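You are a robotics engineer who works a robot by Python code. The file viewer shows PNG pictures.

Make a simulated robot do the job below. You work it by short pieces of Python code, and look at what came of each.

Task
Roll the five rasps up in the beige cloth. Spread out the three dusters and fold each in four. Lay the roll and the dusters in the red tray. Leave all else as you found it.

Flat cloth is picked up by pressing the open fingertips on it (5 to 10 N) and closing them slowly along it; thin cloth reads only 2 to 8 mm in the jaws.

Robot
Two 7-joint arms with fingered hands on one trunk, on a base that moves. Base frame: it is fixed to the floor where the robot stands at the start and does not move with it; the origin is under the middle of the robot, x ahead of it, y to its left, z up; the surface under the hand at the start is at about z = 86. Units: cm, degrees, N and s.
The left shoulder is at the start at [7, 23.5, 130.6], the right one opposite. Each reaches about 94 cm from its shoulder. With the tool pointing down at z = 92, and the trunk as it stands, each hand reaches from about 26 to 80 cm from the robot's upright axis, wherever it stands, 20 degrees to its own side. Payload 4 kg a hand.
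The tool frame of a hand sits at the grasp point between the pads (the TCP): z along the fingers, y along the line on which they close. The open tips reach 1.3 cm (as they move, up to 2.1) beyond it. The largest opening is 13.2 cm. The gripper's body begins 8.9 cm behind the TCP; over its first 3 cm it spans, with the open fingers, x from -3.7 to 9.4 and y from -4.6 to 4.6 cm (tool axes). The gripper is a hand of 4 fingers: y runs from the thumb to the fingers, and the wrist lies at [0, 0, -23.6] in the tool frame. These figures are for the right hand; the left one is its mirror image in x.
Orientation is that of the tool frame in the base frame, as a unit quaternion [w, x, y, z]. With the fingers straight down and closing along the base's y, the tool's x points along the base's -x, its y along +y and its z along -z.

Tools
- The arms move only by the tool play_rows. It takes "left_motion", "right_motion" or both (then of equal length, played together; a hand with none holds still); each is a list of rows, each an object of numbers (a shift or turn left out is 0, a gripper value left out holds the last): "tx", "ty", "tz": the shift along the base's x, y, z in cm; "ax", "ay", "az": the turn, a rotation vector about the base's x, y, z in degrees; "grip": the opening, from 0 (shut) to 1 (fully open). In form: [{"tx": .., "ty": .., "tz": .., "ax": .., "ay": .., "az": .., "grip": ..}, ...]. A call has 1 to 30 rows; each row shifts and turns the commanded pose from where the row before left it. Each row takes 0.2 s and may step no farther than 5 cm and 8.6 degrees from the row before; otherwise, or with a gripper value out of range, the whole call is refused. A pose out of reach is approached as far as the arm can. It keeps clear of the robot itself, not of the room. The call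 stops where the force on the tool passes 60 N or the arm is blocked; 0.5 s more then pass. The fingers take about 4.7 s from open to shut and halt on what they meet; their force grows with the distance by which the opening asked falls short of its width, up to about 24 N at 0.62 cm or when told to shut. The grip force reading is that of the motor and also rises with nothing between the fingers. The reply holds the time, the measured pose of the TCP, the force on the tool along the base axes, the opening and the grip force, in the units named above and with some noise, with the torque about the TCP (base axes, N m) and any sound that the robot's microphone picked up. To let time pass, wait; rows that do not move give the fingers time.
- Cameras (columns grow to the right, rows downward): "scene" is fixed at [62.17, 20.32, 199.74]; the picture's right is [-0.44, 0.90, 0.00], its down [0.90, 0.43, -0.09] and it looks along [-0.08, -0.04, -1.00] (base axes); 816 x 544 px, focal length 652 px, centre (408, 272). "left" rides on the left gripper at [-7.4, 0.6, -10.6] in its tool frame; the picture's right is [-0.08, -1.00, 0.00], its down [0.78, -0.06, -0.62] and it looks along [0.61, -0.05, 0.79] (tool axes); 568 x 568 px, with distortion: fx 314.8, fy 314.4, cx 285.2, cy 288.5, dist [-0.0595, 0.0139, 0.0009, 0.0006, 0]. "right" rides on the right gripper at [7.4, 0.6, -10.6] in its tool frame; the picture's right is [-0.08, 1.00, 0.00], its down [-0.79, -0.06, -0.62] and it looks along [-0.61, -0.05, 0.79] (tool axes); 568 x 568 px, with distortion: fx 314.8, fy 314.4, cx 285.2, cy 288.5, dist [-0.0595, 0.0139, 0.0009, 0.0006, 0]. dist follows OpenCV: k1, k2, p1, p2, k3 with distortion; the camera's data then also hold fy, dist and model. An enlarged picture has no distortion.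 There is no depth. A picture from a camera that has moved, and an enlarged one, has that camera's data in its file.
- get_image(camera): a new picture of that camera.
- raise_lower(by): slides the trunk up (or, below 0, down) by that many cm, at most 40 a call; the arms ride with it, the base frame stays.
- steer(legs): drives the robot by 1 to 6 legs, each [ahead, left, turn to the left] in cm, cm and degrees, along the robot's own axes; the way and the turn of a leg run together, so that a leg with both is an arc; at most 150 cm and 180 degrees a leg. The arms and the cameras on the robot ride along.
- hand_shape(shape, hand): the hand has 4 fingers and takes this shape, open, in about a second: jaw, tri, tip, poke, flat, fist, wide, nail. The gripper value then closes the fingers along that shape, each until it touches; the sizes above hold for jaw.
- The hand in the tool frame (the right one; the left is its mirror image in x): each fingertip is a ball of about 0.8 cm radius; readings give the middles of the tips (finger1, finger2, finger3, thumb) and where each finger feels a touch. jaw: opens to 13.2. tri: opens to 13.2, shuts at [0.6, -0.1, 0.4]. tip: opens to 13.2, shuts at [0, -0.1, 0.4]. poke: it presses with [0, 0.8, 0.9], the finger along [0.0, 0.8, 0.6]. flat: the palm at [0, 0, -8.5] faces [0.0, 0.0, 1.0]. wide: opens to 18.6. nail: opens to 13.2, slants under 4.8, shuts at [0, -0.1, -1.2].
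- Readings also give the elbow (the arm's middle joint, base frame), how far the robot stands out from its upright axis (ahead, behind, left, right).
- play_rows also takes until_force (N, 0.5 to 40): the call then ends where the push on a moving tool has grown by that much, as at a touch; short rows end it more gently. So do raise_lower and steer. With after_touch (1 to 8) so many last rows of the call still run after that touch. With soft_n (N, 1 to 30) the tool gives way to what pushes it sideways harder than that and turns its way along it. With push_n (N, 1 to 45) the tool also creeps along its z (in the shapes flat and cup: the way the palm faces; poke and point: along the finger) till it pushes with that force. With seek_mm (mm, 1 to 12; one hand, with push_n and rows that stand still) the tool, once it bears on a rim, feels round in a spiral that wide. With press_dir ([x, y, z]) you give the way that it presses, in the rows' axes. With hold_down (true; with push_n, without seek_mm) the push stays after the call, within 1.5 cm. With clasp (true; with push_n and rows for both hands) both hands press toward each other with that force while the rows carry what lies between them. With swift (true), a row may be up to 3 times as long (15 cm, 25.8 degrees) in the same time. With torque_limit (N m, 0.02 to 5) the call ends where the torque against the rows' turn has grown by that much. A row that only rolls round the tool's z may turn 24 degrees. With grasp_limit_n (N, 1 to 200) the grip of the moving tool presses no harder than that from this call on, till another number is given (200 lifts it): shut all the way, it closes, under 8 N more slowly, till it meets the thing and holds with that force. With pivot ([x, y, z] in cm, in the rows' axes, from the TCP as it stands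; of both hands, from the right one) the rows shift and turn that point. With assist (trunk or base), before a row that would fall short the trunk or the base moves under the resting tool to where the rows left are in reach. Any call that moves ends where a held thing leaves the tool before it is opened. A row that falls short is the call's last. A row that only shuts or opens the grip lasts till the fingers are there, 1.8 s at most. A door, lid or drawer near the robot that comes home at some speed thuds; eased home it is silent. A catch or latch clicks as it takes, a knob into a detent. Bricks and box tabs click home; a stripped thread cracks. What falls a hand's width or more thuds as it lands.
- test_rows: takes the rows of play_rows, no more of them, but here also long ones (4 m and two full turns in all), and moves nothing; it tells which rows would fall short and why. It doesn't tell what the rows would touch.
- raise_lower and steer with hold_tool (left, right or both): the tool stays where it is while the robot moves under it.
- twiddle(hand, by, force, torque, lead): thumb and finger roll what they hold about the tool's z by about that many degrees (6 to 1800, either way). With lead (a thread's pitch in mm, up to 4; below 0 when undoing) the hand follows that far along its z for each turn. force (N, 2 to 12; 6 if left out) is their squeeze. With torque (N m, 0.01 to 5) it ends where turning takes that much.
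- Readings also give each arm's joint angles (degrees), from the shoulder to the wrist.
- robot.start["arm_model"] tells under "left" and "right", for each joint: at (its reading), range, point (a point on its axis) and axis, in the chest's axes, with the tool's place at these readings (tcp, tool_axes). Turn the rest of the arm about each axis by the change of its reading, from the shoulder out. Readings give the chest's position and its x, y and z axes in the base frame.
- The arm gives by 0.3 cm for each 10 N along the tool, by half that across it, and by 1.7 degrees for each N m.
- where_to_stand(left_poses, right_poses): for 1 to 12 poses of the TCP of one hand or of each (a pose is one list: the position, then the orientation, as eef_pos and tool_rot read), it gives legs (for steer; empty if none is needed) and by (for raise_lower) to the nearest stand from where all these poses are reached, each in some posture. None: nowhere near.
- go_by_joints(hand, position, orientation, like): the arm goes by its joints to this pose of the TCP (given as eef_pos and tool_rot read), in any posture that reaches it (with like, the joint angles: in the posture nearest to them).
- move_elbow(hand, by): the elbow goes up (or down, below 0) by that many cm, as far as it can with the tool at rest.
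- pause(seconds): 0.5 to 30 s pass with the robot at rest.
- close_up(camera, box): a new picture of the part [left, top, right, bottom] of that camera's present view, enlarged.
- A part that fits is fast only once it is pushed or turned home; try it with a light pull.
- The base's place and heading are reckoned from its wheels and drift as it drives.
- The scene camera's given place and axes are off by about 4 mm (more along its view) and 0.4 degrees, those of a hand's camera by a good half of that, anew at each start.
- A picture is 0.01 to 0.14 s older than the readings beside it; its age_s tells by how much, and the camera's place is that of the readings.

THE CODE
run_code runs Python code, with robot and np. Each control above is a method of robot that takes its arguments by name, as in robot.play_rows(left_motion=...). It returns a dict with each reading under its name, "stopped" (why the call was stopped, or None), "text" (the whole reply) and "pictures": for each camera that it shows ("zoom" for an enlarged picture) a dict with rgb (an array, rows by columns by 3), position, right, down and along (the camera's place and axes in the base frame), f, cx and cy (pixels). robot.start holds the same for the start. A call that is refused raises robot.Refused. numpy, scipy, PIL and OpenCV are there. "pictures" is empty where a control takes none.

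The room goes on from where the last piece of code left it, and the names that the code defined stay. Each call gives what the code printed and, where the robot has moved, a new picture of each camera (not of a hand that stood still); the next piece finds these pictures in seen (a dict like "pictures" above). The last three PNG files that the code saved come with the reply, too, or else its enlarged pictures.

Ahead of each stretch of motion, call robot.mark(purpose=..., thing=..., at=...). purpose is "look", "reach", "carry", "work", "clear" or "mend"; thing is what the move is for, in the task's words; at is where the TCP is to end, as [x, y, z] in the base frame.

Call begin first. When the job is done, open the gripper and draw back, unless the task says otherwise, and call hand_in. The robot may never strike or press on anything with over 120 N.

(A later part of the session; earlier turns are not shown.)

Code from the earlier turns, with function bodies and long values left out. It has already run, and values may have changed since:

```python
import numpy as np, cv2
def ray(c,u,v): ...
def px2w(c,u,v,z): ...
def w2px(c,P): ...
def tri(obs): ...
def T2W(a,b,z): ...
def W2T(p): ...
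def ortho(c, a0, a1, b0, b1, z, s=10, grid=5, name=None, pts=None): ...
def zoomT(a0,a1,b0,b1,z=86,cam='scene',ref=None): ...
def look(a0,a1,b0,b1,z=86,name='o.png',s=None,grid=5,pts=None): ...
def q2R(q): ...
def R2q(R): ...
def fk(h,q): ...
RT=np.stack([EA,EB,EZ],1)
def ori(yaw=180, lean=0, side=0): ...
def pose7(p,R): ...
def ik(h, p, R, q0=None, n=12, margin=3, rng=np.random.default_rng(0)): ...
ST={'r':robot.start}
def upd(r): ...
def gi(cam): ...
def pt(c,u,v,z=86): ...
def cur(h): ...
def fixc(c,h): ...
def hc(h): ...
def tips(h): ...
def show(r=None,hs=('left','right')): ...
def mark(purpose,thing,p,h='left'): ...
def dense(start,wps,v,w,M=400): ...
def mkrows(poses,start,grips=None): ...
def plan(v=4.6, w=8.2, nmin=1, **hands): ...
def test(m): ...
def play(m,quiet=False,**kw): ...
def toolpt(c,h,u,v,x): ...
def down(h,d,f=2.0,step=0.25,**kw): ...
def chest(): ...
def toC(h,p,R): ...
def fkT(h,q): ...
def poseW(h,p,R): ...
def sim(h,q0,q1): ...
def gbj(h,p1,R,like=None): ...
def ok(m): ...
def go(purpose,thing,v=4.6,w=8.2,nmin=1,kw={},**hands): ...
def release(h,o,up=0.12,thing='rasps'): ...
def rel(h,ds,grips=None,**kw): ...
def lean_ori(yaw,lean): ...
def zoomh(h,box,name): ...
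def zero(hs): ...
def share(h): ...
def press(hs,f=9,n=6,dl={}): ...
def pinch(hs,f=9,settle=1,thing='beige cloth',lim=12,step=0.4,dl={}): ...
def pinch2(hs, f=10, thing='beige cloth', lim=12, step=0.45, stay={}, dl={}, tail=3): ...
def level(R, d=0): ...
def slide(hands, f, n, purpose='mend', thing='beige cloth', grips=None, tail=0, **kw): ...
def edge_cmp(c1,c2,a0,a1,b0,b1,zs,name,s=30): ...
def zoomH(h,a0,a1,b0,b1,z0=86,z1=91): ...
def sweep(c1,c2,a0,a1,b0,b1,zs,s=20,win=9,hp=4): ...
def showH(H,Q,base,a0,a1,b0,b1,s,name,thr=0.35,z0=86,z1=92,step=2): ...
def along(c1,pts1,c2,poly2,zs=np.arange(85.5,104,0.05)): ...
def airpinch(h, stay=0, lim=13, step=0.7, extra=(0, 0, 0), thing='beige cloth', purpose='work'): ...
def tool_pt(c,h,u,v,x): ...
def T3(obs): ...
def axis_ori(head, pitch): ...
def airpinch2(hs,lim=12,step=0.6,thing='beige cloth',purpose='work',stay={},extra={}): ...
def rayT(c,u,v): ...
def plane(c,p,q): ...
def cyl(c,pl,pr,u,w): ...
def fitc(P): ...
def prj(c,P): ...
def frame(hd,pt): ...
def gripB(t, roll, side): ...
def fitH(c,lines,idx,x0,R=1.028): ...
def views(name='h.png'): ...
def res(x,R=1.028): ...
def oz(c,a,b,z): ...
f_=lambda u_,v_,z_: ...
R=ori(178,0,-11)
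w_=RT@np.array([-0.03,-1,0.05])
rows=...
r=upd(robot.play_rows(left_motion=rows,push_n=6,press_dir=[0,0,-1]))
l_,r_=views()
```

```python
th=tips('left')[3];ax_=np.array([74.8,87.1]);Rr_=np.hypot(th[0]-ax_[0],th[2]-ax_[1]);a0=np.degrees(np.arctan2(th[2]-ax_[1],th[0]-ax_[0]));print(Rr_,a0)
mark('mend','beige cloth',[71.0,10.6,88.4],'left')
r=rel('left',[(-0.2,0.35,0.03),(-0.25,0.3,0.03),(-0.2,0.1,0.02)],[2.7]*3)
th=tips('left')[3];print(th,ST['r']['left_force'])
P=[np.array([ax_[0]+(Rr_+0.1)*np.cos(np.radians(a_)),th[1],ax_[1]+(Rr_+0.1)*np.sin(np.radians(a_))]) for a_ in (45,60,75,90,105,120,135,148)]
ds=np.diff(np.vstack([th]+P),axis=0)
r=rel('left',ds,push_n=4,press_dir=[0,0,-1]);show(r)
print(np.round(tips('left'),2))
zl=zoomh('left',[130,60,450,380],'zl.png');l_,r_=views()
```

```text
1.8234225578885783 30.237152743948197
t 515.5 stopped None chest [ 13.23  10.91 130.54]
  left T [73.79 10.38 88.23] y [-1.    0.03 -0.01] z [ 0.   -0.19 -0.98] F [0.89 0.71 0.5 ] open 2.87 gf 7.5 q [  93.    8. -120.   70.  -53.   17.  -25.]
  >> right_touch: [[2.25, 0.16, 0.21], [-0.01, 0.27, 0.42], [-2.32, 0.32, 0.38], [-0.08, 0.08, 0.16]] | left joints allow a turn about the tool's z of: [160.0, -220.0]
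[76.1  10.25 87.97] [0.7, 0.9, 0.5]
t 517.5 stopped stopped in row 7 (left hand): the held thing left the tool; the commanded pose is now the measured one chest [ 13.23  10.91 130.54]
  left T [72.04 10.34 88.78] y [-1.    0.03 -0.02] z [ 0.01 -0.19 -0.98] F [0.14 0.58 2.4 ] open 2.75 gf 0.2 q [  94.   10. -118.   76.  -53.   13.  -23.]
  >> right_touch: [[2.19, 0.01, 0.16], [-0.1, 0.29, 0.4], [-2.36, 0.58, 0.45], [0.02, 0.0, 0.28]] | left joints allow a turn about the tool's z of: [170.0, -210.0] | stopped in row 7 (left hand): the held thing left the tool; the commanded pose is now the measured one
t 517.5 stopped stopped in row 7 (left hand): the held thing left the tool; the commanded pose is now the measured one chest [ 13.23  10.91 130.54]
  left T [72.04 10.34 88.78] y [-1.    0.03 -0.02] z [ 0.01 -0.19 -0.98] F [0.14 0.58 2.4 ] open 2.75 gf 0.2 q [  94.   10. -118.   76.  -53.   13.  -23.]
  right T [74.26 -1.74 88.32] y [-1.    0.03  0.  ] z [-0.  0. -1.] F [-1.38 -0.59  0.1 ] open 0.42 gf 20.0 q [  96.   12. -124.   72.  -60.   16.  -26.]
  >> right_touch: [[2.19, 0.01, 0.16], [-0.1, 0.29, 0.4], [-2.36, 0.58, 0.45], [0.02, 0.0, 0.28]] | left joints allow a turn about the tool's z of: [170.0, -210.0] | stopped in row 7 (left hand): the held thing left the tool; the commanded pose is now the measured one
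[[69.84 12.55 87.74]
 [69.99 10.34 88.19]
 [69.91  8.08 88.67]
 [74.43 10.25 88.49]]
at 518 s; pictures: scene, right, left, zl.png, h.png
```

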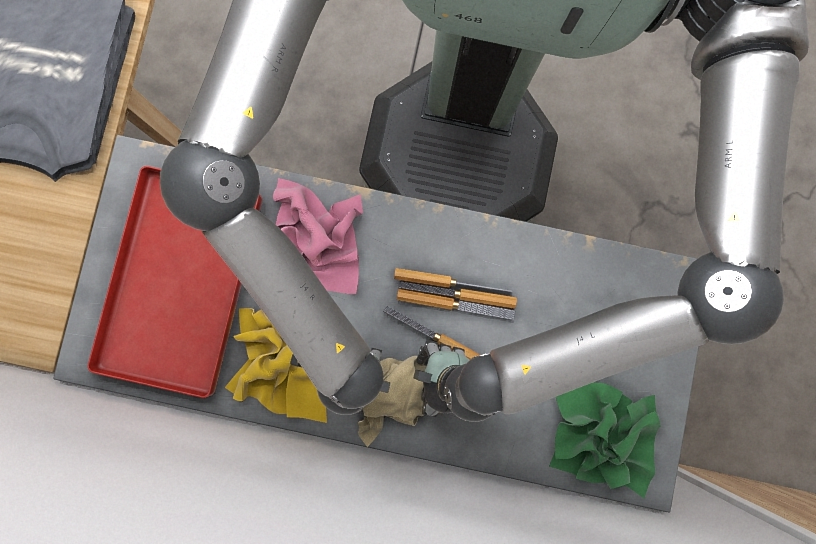

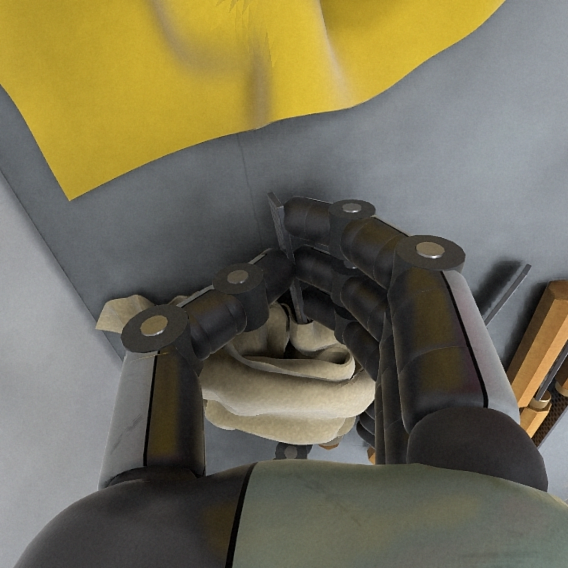

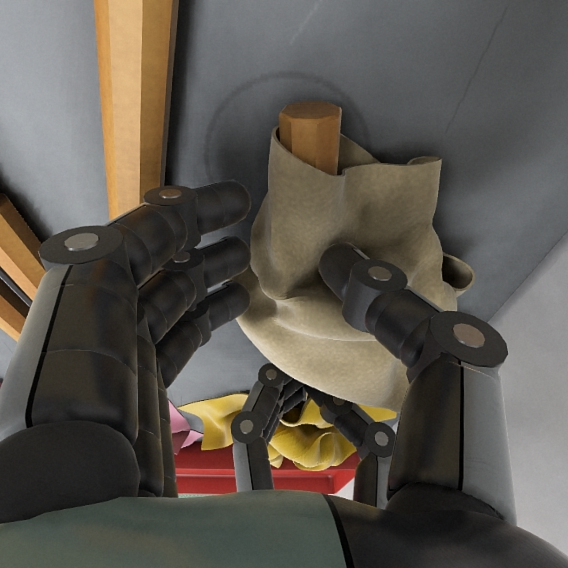

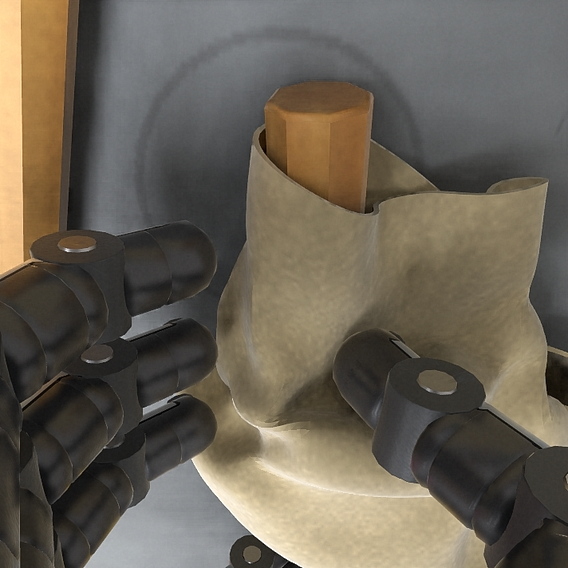

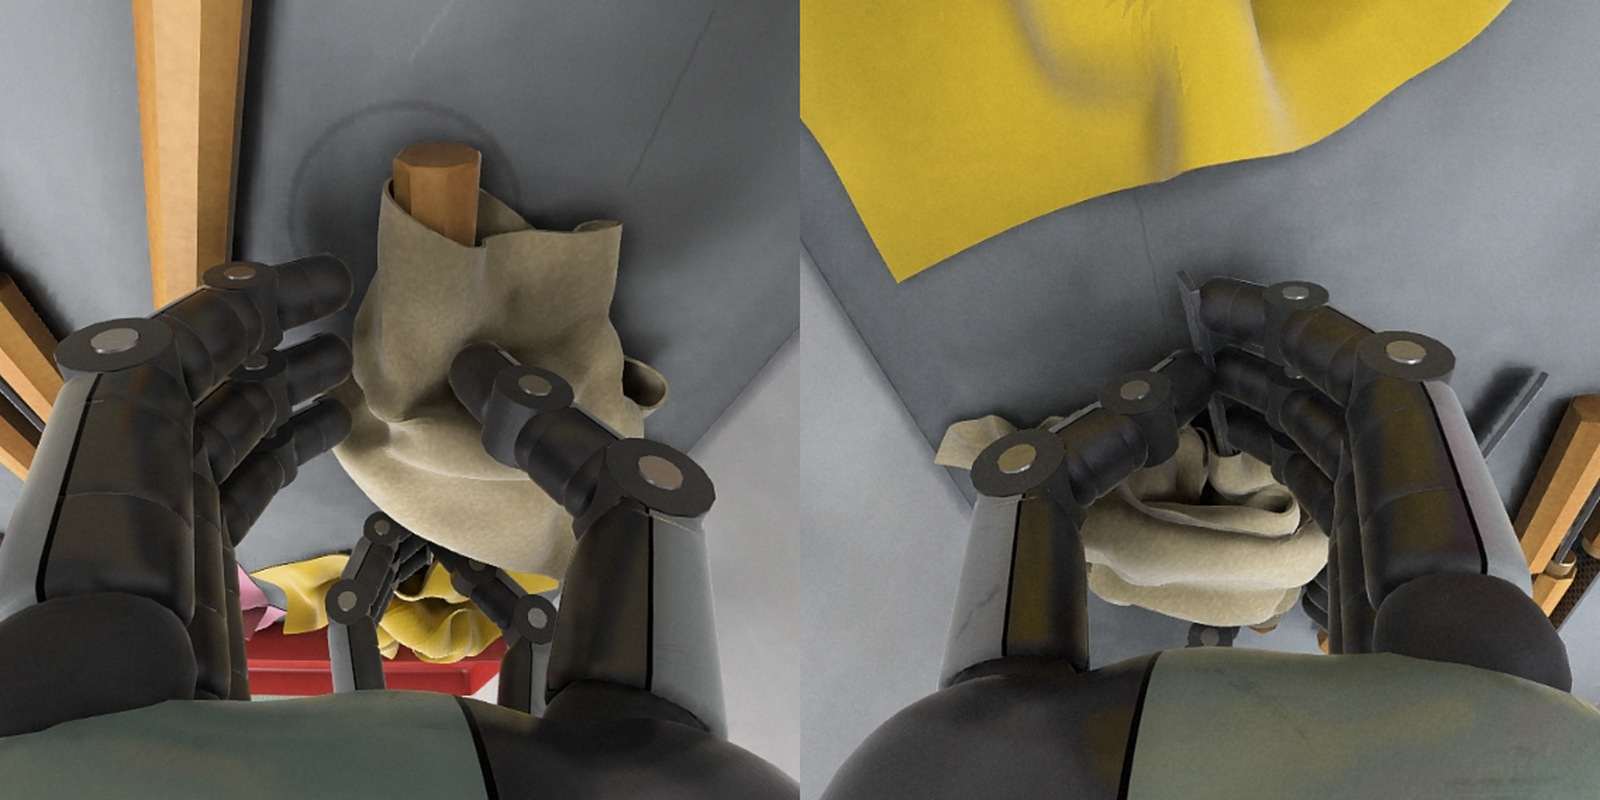

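```python
f_=lambda u_,v_,z_:np.round(W2T(px2w(zl,u_,v_,z_)),2)
print('butt',f_(318,99,87.2),f_(264,105,87.2),f_(374,105,87.2),'hem top',f_(320,198,88.3))
```

```text
butt [72.52 15.94 87.2 ] [71.55 15.79 87.2 ] [73.55 15.88 87.2 ] hem top [72.63 14.64 88.3 ]
at 518 s; pictures: none, as the robot has not moved
```

```python
R=ori(185,0,-8)
r=go('mend','beige cloth',v=1.6,nmin=6,left=[(np.array([72.4,11.0,89.6]),ori(181,0,-10),3.0),(np.array([72.75,13.4,89.6]),R,3.0),(np.array([72.8,13.6,87.72]),R,3.0)])
r=rel('left',[(0,0,0)]*4,[2.2,1.6,1.6,1.6],grasp_limit_n=4)
print(np.round(tips('left'),2))
zl=zoomh('left',[150,110,410,370],'zl.png')
```

```text
t 519.2 stopped None chest [ 13.22  10.91 130.54]
  left T [72.74 13.63 87.63] y [-1.   -0.08  0.01] z [-0.   -0.14 -0.99] F [ 0.78 -0.19  1.  ] open 3.03 gf 0.0 q [  93.   12. -119.   74.  -56.   14.  -20.]
  >> right_touch: [[2.32, 0.12, 0.17], [-0.17, 0.29, 0.32], [-2.36, 0.49, 0.38], [0.04, 0.05, 0.16]] | left joints allow a turn about the tool's z of: [170.0, -210.0]
t 520.8 stopped None chest [ 13.22  10.92 130.54]
  left T [72.76 13.65 87.65] y [-1.   -0.08  0.01] z [-0.   -0.14 -0.99] F [0.82 0.42 0.7 ] open 2.18 gf 4.0 q [  93.   12. -119.   74.  -56.   14.  -20.]
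  >> left_mean force: [0.82, 0.38, 0.5] | right_mean force: [-1.12, -0.8, 0.63] | right_touch: [[2.2, -0.01, 0.16], [-0.1, 0.31, 0.39], [-2.42, 0.5, 0.37], [0.06, 0.07, 0.16]] | left joints allow a turn about the tool's z of: [170.0, -210.0]
[[70.84 15.66 86.83]
 [70.96 13.47 87.15]
 [71.35 11.1  87.42]
 [74.69 13.78 87.36]]
at 521 s; pictures: scene, left, zl.png
```

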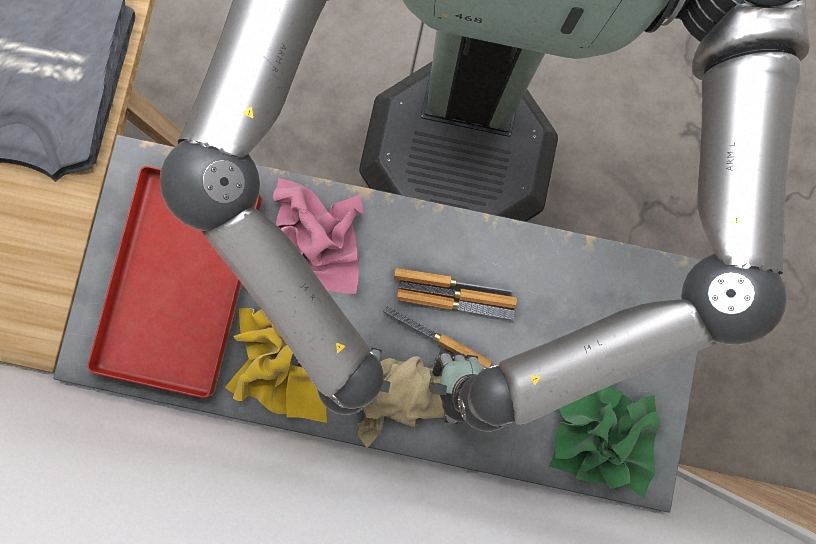

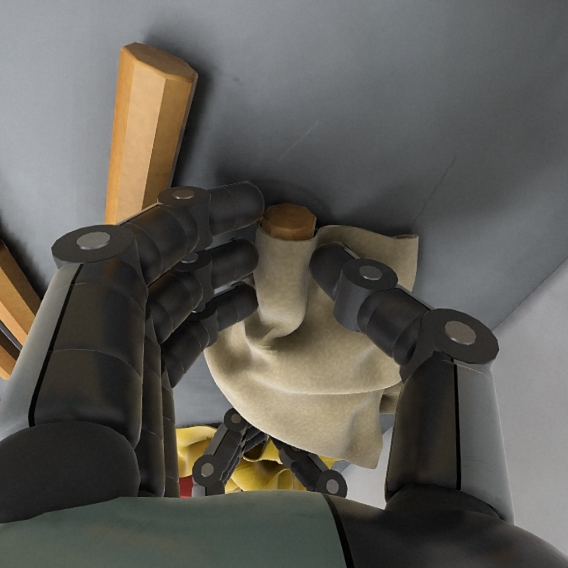

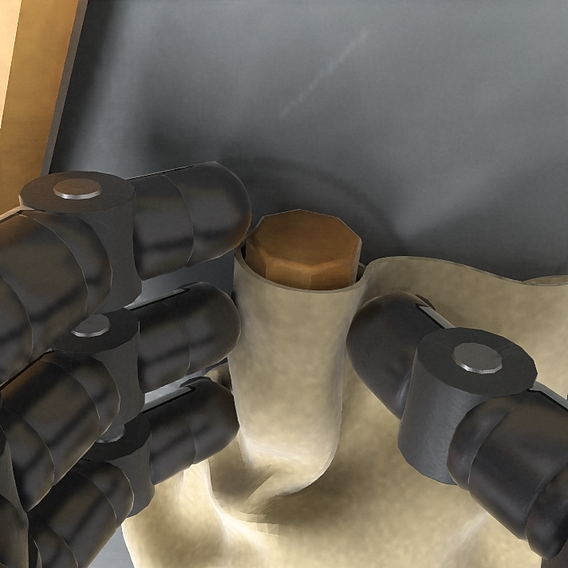

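```python
r=go('mend','beige cloth',v=0.7,left=[(np.array([72.95,11.6,87.95]),ori(185,0,-11)),(np.array([73.2,8.8,88.2]),ori(185,0,-16))]);show(r)
print(np.round(tips('left'),2))
zl=zoomh('left',[150,40,450,340],'zl.png')
```

```text
t 523.4 stopped None chest [ 13.21  10.91 130.54]
  left T [73.25  9.02 88.23] y [-1.   -0.09  0.03] z [-0.   -0.27 -0.96] F [0.75 6.92 0.7 ] open 1.89 gf 3.9 q [  90.   11. -115.   72.  -52.   15.  -20.]
  >> left_touch: [[-2.33, 0.82, 0.65], -, -, -] | right_touch: [[2.17, 0.11, 0.19], [-0.1, 0.37, 0.27], [-2.35, 0.48, 0.43], [0.06, -0.06, 0.21]] | left joints allow a turn about the tool's z of: [170.0, -210.0]
t 523.4 stopped None chest [ 13.21  10.91 130.54]
  left T [73.25  9.02 88.23] y [-1.   -0.09  0.03] z [-0.   -0.27 -0.96] F [0.75 6.92 0.7 ] open 1.89 gf 3.9 q [  90.   11. -115.   72.  -52.   15.  -20.]
  right T [74.24 -2.02 88.3 ] y [-1.    0.03  0.  ] z [-0. -0. -1.] F [-1.33 -7.19  0.6 ] open 0.42 gf 20.2 q [  96.   12. -124.   72.  -60.   16.  -26.]
  >> left_touch: [[-2.33, 0.82, 0.65], -, -, -] | right_touch: [[2.17, 0.11, 0.19], [-0.1, 0.37, 0.27], [-2.35, 0.48, 0.43], [0.06, -0.06, 0.21]] | left joints allow a turn about the tool's z of: [170.0, -210.0]
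[[71.41 10.9  87.24]
 [71.64  8.69 87.77]
 [71.97  6.6  88.53]
 [75.14  9.12 87.94]]
at 523 s; pictures: scene, left, zl.png
```

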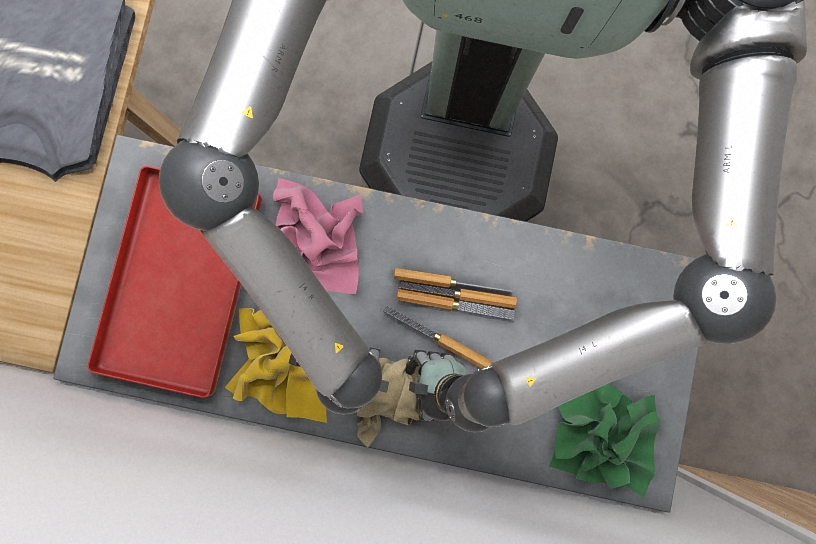

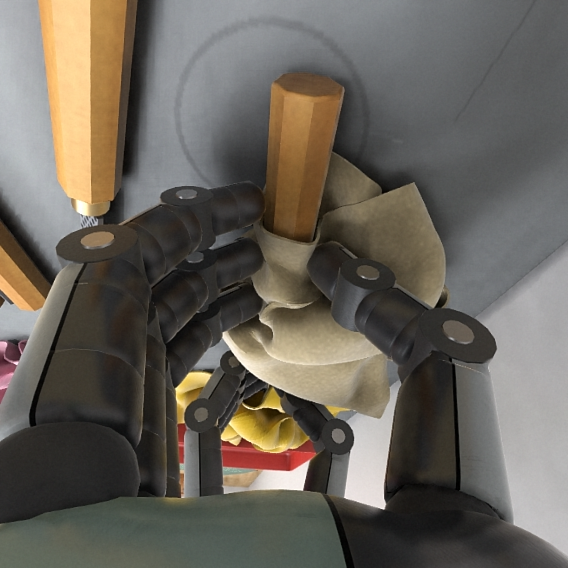

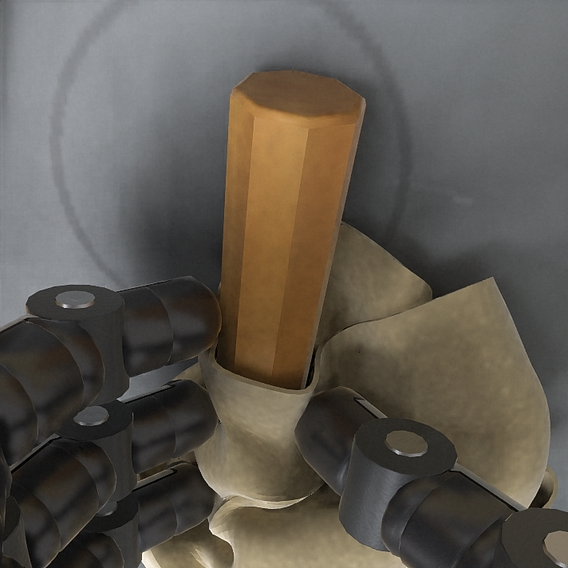

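```python
x,e=fitH(zl,[((230,96),(217,360)),((253,113),(234,372)),((307,126),(274,385)),((355,122),(305,388)),((366,104),(316,355))],[2,1,0,-1,-2],[72.5,15.8,87.1,0.1,0.05,0])
print(np.round(x[:3],2),np.round(np.degrees(x[3:]),1),np.round(e,1))
```

```text
[72.78 15.41 86.9 ] [ 4.6  6.5 -6.6] [-0.9  0.6 -0.1  0.3  0.6 -0.1  0.5 -1.4  0.6  0.1 -0.1  0.4 -0.1  0.4 -0.9]
at 523 s; pictures: none, as the robot has not moved
```

```python
pr,Rr=cur('right');c0=pr+Rr[:,2]*0.4;R2=ori(178,-15,0);p2=c0-R2[:,2]*0.4
p0,R0=cur('left');R=ori(184.5,0,-4)
r=go('mend','rasp stuck in the cloth',v=1.2,w=4,nmin=9,left=[(p0+[0,0.3,0.1],R0,3.0),(np.array([73.1,11.3,88.6]),ori(185,0,-10),3.0),(np.array([72.95,13.0,88.3]),R,2.8),(np.array([72.95,13.05,87.62]),R,2.8)],right=[(p2,R2)])
print(np.round(tips('left'),2))
zl=zoomh('left',[190,150,390,350],'zl.png')
```

```text
t 526.1 stopped None chest [ 13.24  10.94 130.54]
  left T [72.93 12.79 87.61] y [-1.   -0.08  0.  ] z [ 0.   -0.07 -1.  ] F [0.58 0.27 0.2 ] open 2.91 gf 0.1 q [  93.    7. -119.   70.  -59.   14.  -19.]
  right T [74.39 -1.6  88.36] y [-0.97  0.04  0.26] z [-0.26  0.   -0.97] F [-1.33 -0.4   0.  ] open 0.41 gf 20.0 q [  91.   -4. -137.   40.  -69.   46.  -42.]
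  >> right_touch: [[2.24, 0.05, 0.23], [-0.09, 0.34, 0.32], [-2.4, 0.56, 0.4], [0.1, 0.02, 0.21]] | left joints allow a turn about the tool's z of: [170.0, -210.0] | right joints allow a turn about the tool's z of: [230.0, -140.0]
[[70.6  14.87 86.91]
 [70.77 12.59 87.13]
 [70.93 10.23 87.31]
 [75.3  12.91 87.25]]
at 526 s; pictures: scene, right, left, zl.png
```

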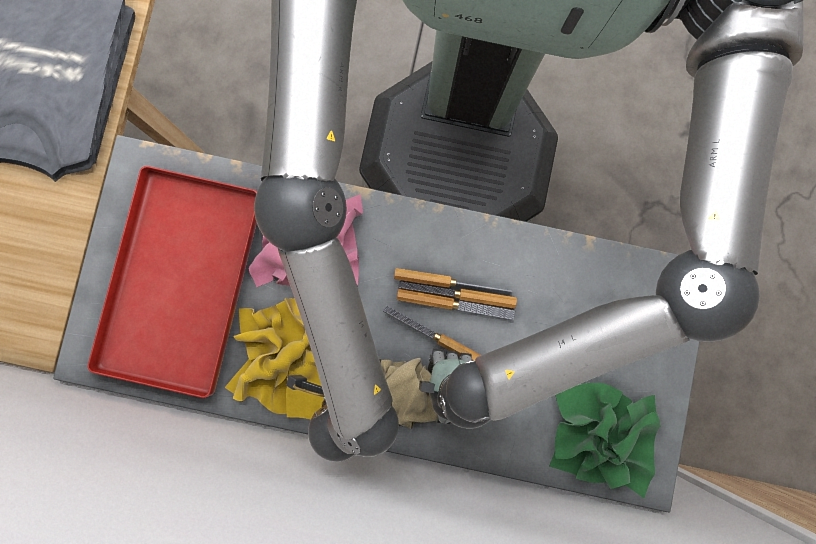

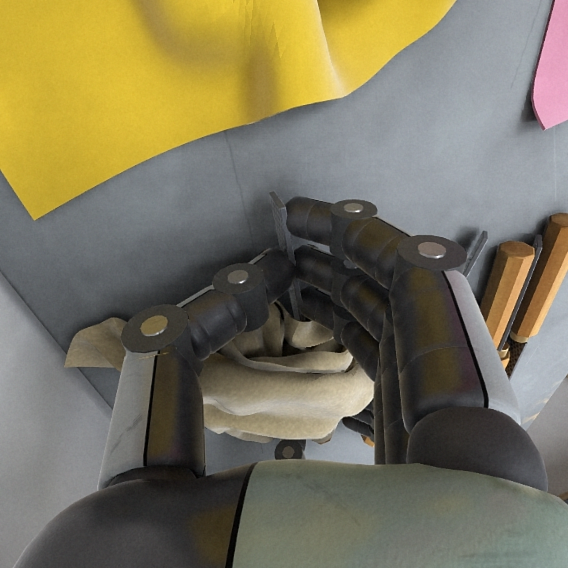

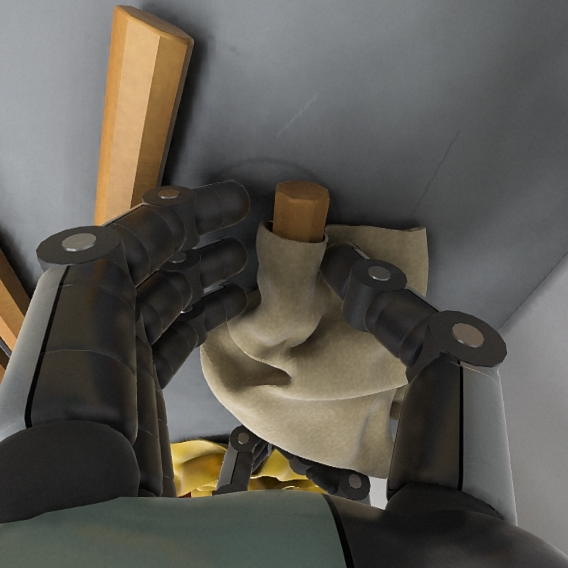

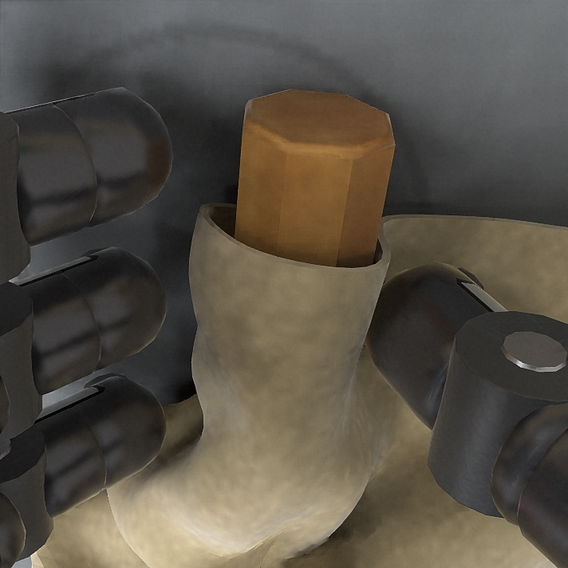

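```python
mark('mend','beige cloth',[73.45,12.8,87.65],'left')
r=rel('left',[(0.25,0,0.05),(0.25,0,0),(0,0,0),(0,0,0)],[2.2,1.6,1.6,1.6],grasp_limit_n=3.5)
r=go('mend','beige cloth',v=0.8,left=[(np.array([73.55,11,87.95]),ori(183,0,-10)),(np.array([73.7,8.4,88.25]),ori(183,0,-16))]);show(r)
p0,R0=cur('left')
r=rel('left',[(0,0.1,0.1),(0,0,0.1),(0,0,0.3),(0,0,0.8),(0,0,1.0),(0,0.2,0.8)],[4.2]*6)
zl=zoomh('left',[150,20,450,320],'zl.png')
```

```text
t 527.5 stopped None chest [ 13.25  10.93 130.54]
  left T [73.39 12.82 87.6 ] y [-1.   -0.08  0.  ] z [ 0.   -0.07 -1.  ] F [ 0.19  0.37 -0.1 ] open 2.09 gf 2.9 q [  93.    6. -120.   69.  -59.   14.  -20.]
  >> left_mean force: [0.13, 0.26, 0.0] | right_mean force: [-1.27, -0.73, 0.37] | right_touch: [[2.12, 0.16, 0.13], [-0.19, 0.27, 0.36], [-2.39, 0.46, 0.2], [0.07, -0.05, 0.16]] | left joints allow a turn about the tool's z of: [170.0, -210.0]
t 529.6 stopped None chest [ 13.23  10.96 130.5 ]
  left T [73.79  8.67 88.36] y [-1.   -0.05  0.01] z [ 0.   -0.27 -0.96] F [-0.54  6.71  1.6 ] open 2.06 gf 3.1 q [  91.   10. -116.   71.  -51.   16.  -21.]
  >> left_touch: [[-2.27, 0.9, 0.49], -, -, -] | right_touch: [[2.28, 0.12, 0.15], [0.0, 0.35, 0.34], [-2.31, 0.4, 0.43], [0.12, 0.03, 0.19]] | left joints allow a turn about the tool's z of: [170.0, -220.0]
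t 529.6 stopped None chest [ 13.23  10.96 130.5 ]
  left T [73.79  8.67 88.36] y [-1.   -0.05  0.01] z [ 0.   -0.27 -0.96] F [-0.54  6.71  1.6 ] open 2.06 gf 3.1 q [  91.   10. -116.   71.  -51.   16.  -21.]
  right T [74.34 -1.83 88.37] y [-0.97  0.04  0.26] z [-0.26  0.   -0.97] F [-0.8  -6.29 -0.8 ] open 0.41 gf 20.1 q [  92.   -3. -137.   41.  -69.   46.  -41.]
  >> left_touch: [[-2.27, 0.9, 0.49], -, -, -] | right_touch: [[2.28, 0.12, 0.15], [0.0, 0.35, 0.34], [-2.31, 0.4, 0.43], [0.12, 0.03, 0.19]] | left joints allow a turn about the tool's z of: [170.0, -220.0]
t 531.3 stopped None chest [ 13.24  10.95 130.5 ]
  left T [73.72  8.68 91.43] y [-1.   -0.05  0.01] z [ 0.   -0.28 -0.96] F [-0.49  0.12 -0.4 ] open 4.17 gf 0.0 q [  94.   11. -115.   74.  -53.   17.  -20.]
  >> right_touch: [[2.36, 0.22, 0.12], [0.02, 0.33, 0.27], [-2.31, 0.35, 0.44], [0.03, 0.1, 0.24]] | left joints allow a turn about the tool's z of: [170.0, -210.0]
at 531 s; pictures: scene, left, zl.png
```

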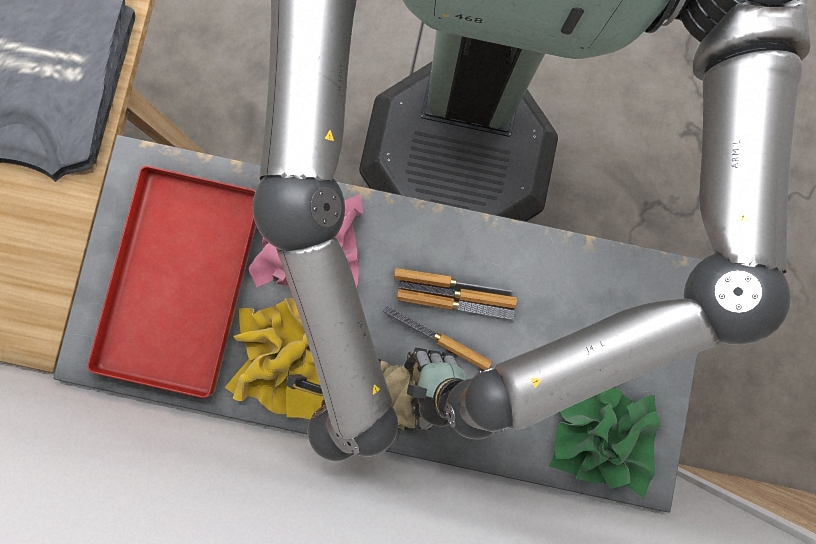

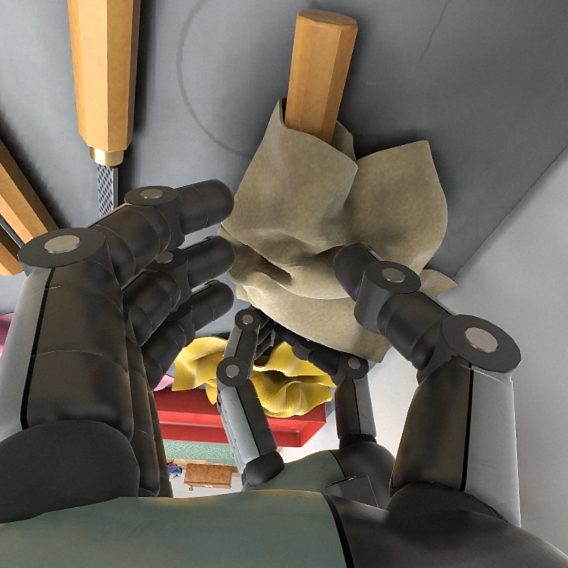

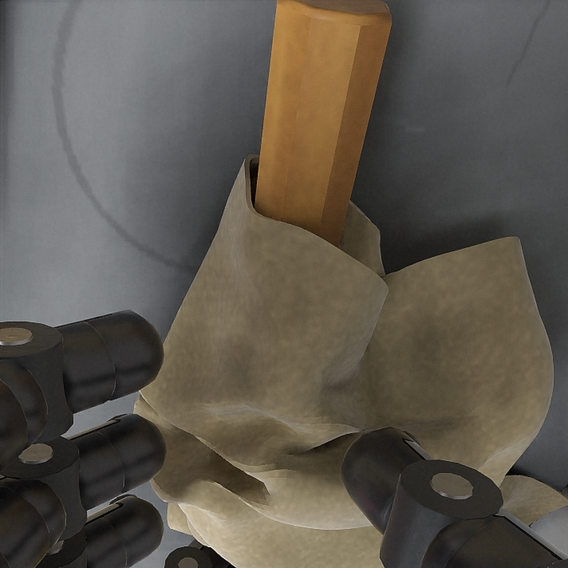

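```python
zl=zoomh('left',[240,0,400,160],'zl.png')
```

```text
at 531 s; pictures: zl.png
```

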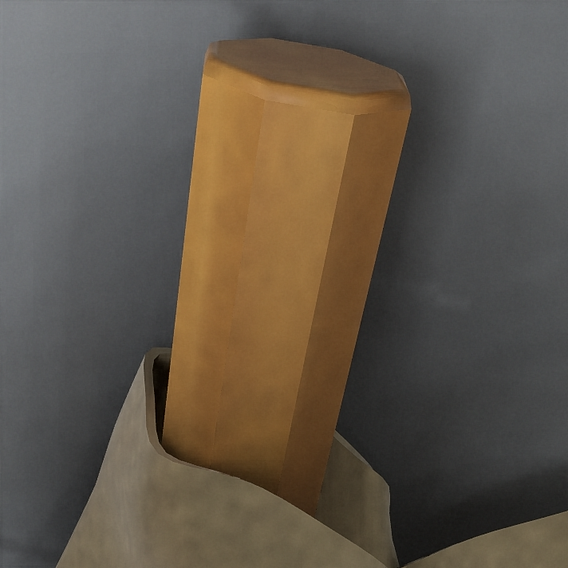

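```python
x,e=fitH(zl,[((203,73),(162,440)),((263,100),(210,462)),((354,114),(277,492)),((411,108),(317,514))],[1.5,0.5,-0.5,-1.5],[73.8,15.6,87.5,0.0,0.05,0])
print(np.round(x[:3],2),np.round(np.degrees(x[3:]),1),np.round(e,1))
d,e1,e2=frame(x[3],x[4]);print(np.round(x[:3]+d*17.5,2),np.round(x[:3]+d*1.8,2))
print([np.round(W2T(px2w(zl,u_,v_,z_)),2) for u_,v_,z_ in ((150,352,87.2),(240,476,88.6),(335,432,86.4))])
```

```text
[73.95 16.   87.16] [0.5 3.  2.3] [-0.4  0.3 -0.3  0.3  0.1  0.5 -0.6  0.3  0.1  0.6 -0.6 -0.4]
[74.1  -1.47 88.09] [73.96 14.21 87.25]
[array([72.77, 13.56, 87.2 ]), array([73.85, 13.07, 88.6 ]), array([75.14, 12.65, 86.4 ])]
at 531 s; pictures: none, as the robot has not moved
```

```python
R=ori(180.5,0,-3)
r=go('mend','rasp stuck in the cloth',v=1.8,left=[(np.array([73.8,12,92.5]),ori(182,0,-10),2.3),(np.array([73.9,17.0,90.5]),R,2.3),(np.array([73.9,17.4,87.65]),R,2.3)])
r=go('mend','rasp stuck in the cloth',v=0.9,left=[(np.array([73.95,13.5,87.62]),R,2.3)])
print(np.round(tips('left'),2));zl=zoomh('left',[190,150,390,350],'zl.png')
```

```text
t 533.5 stopped None chest [ 13.24  10.95 130.5 ]
  left T [73.93 17.44 87.6 ] y [-1.   -0.01 -0.  ] z [ 0.   -0.06 -1.  ] F [-0.07 -0.29  0.4 ] open 2.45 gf 0.0 q [  94.   11. -122.   72.  -58.   15.  -26.]
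  >> right_touch: [[2.34, 0.21, 0.21], [0.0, 0.26, 0.29], [-2.31, 0.29, 0.44], [0.02, 0.03, 0.07]] | left joints allow a turn about the tool's z of: [160.0, -210.0]
t 535.1 stopped None chest [ 13.25  10.92 130.5 ]
  left T [73.97 13.47 87.63] y [-1.   -0.01  0.  ] z [-0.   -0.05 -1.  ] F [-0.19  0.05  0.1 ] open 2.45 gf 0.1 q [  93.    5. -121.   67.  -60.   16.  -24.]
  >> right_touch: [[2.28, 0.2, 0.15], [0.01, 0.26, 0.28], [-2.33, 0.25, 0.34], [0.01, -0.04, 0.2]] | left joints allow a turn about the tool's z of: [160.0, -210.0]
[[71.99 15.76 86.99]
 [71.98 13.37 87.13]
 [72.01 11.18 87.22]
 [76.04 13.48 87.35]]
at 535 s; pictures: scene, left, zl.png
```

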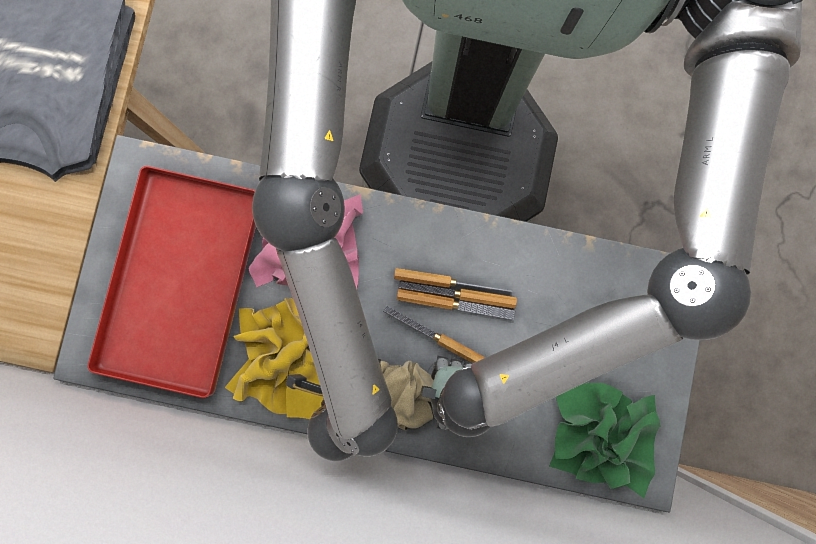

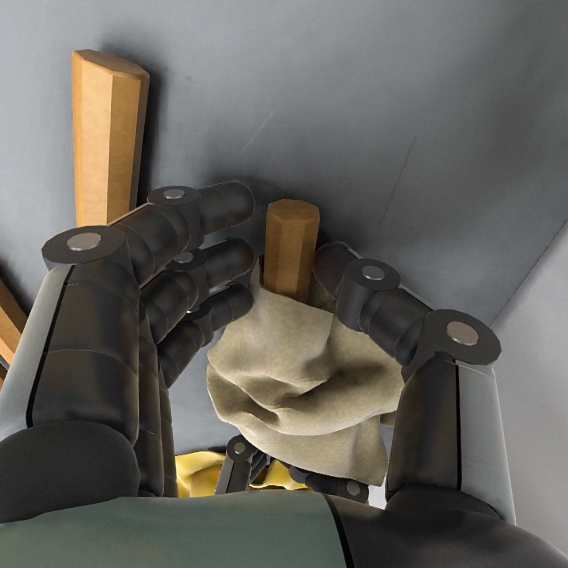

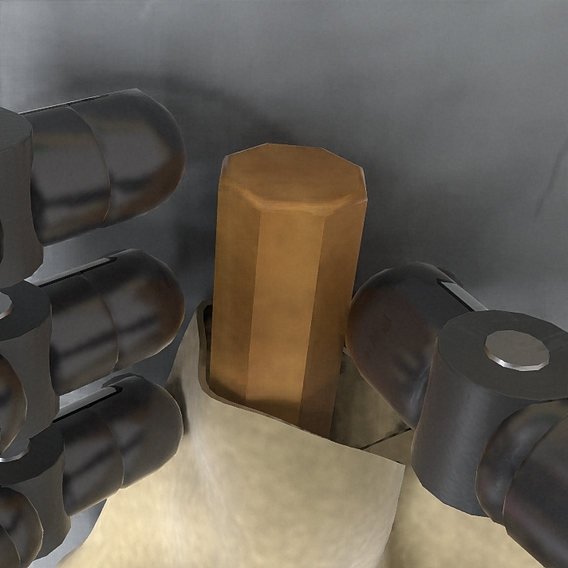

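```python
mark('mend','rasp stuck in the cloth',[74.1,13.6,87.55],'left')
r=rel('left',[(0.17,0.1,-0.08)]+[(0,0,0)]*5,[2.0,0,0,0,0,0],grasp_limit_n=16)
print(r['left_fingertips']);zl=zoomh('left',[190,150,390,350],'zl.png');l_,r_=views()
```

```text
t 537.6 stopped None chest [ 13.25  10.93 130.5 ]
  left T [74.04 13.55 87.5 ] y [-1.   -0.01  0.  ] z [-0.   -0.05 -1.  ] F [-0.82 -0.01  0.4 ] open 1.43 gf 15.7 q [  93.    5. -121.   67.  -60.   16.  -25.]
  >> left_mean force: [-0.68, -0.13, 0.27] | left_touch: [[-2.28, 0.44, 0.44], [-0.08, 0.49, 0.37], -, [0.01, -1.45, 0.34]] | right_mean force: [0.27, -0.28, 0.08] | right_touch: [[2.33, 0.11, 0.24], [-0.01, 0.31, 0.33], [-2.3, 0.22, 0.36], [0.01, 0.01, 0.2]] | left joints allow a turn about the tool's z of: [160.0, -210.0]
[[-2.27, 0.99, 0.47], [-0.04, 1.13, 0.38], [2.27, 1.43, 0.65], [-0.01, -2.06, 0.37]]
at 538 s; pictures: scene, left, zl.png, h.png
```

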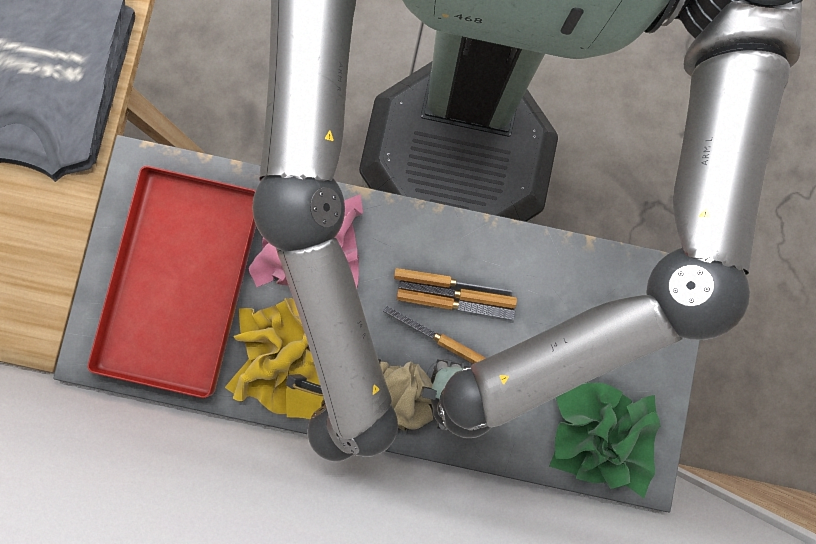

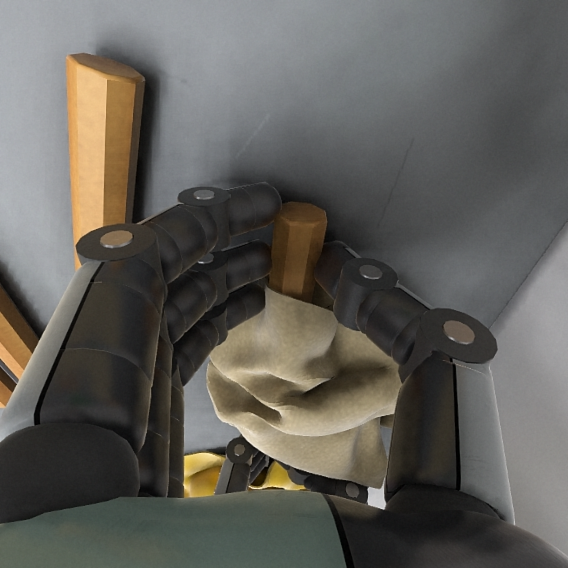

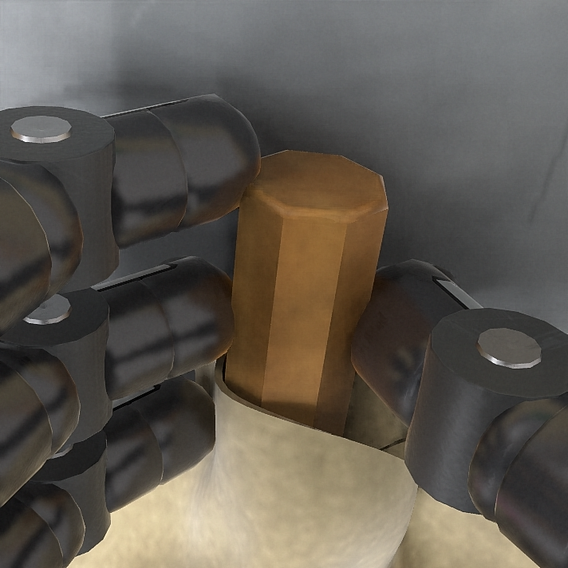

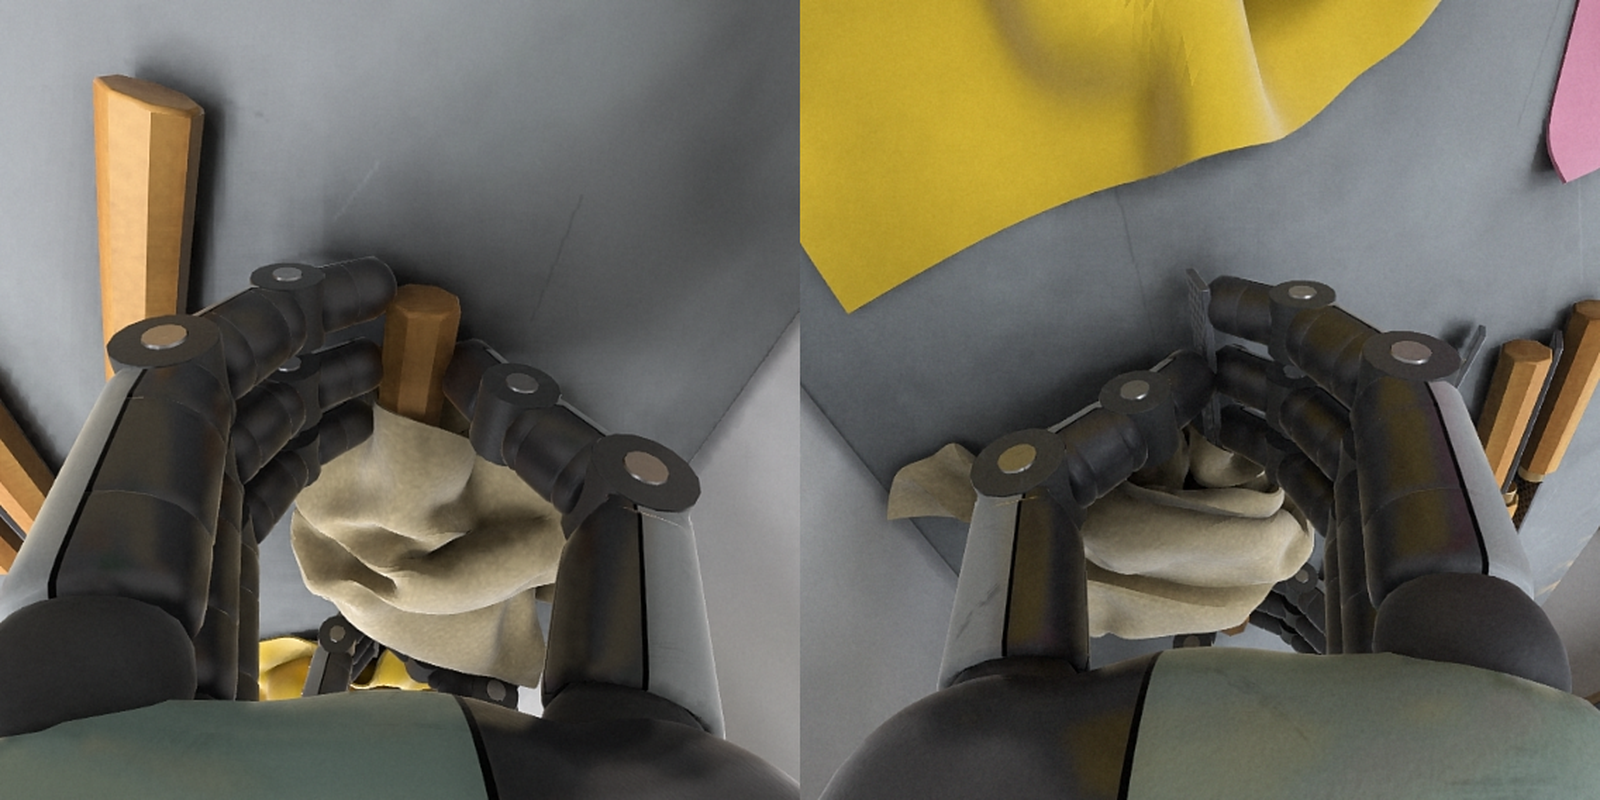

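```python
pr,Rr=cur('right')
r=go('mend','beige cloth',v=1.8,nmin=8,right=[(pr+[0,-0.2,0],Rr,2.2),(pr+[0.3,-2.0,1.5],ori(178,-10,4),2.2),(np.array([73.5,-4.5,93]),ori(180,0,14),2.2)])
c,_=look(64,87,-8,18,88,'o.png',grid=2);zr=zoomh('right',[120,130,400,410],'zr.png');zl=zoomh('left',[150,180,410,440],'zl.png')
```

```text
t 540.1 stopped None chest [ 13.21  10.82 130.5 ]
  right T [73.38 -4.54 92.98] y [-1. -0. -0.] z [ 0.    0.24 -0.97] F [-0.55 -0.59  0.9 ] open 2.28 gf 0.0 q [  98.   29. -117.   83.  -56.   18.  -34.]
  >> left_touch: [[-2.24, 0.48, 0.51], [0.01, 0.48, 0.42], -, [0.0, -1.46, 0.39]] | right joints allow a turn about the tool's z of: [220.0, -150.0]
at 540 s; pictures: scene, right, o.png, zr.png, zl.png
```

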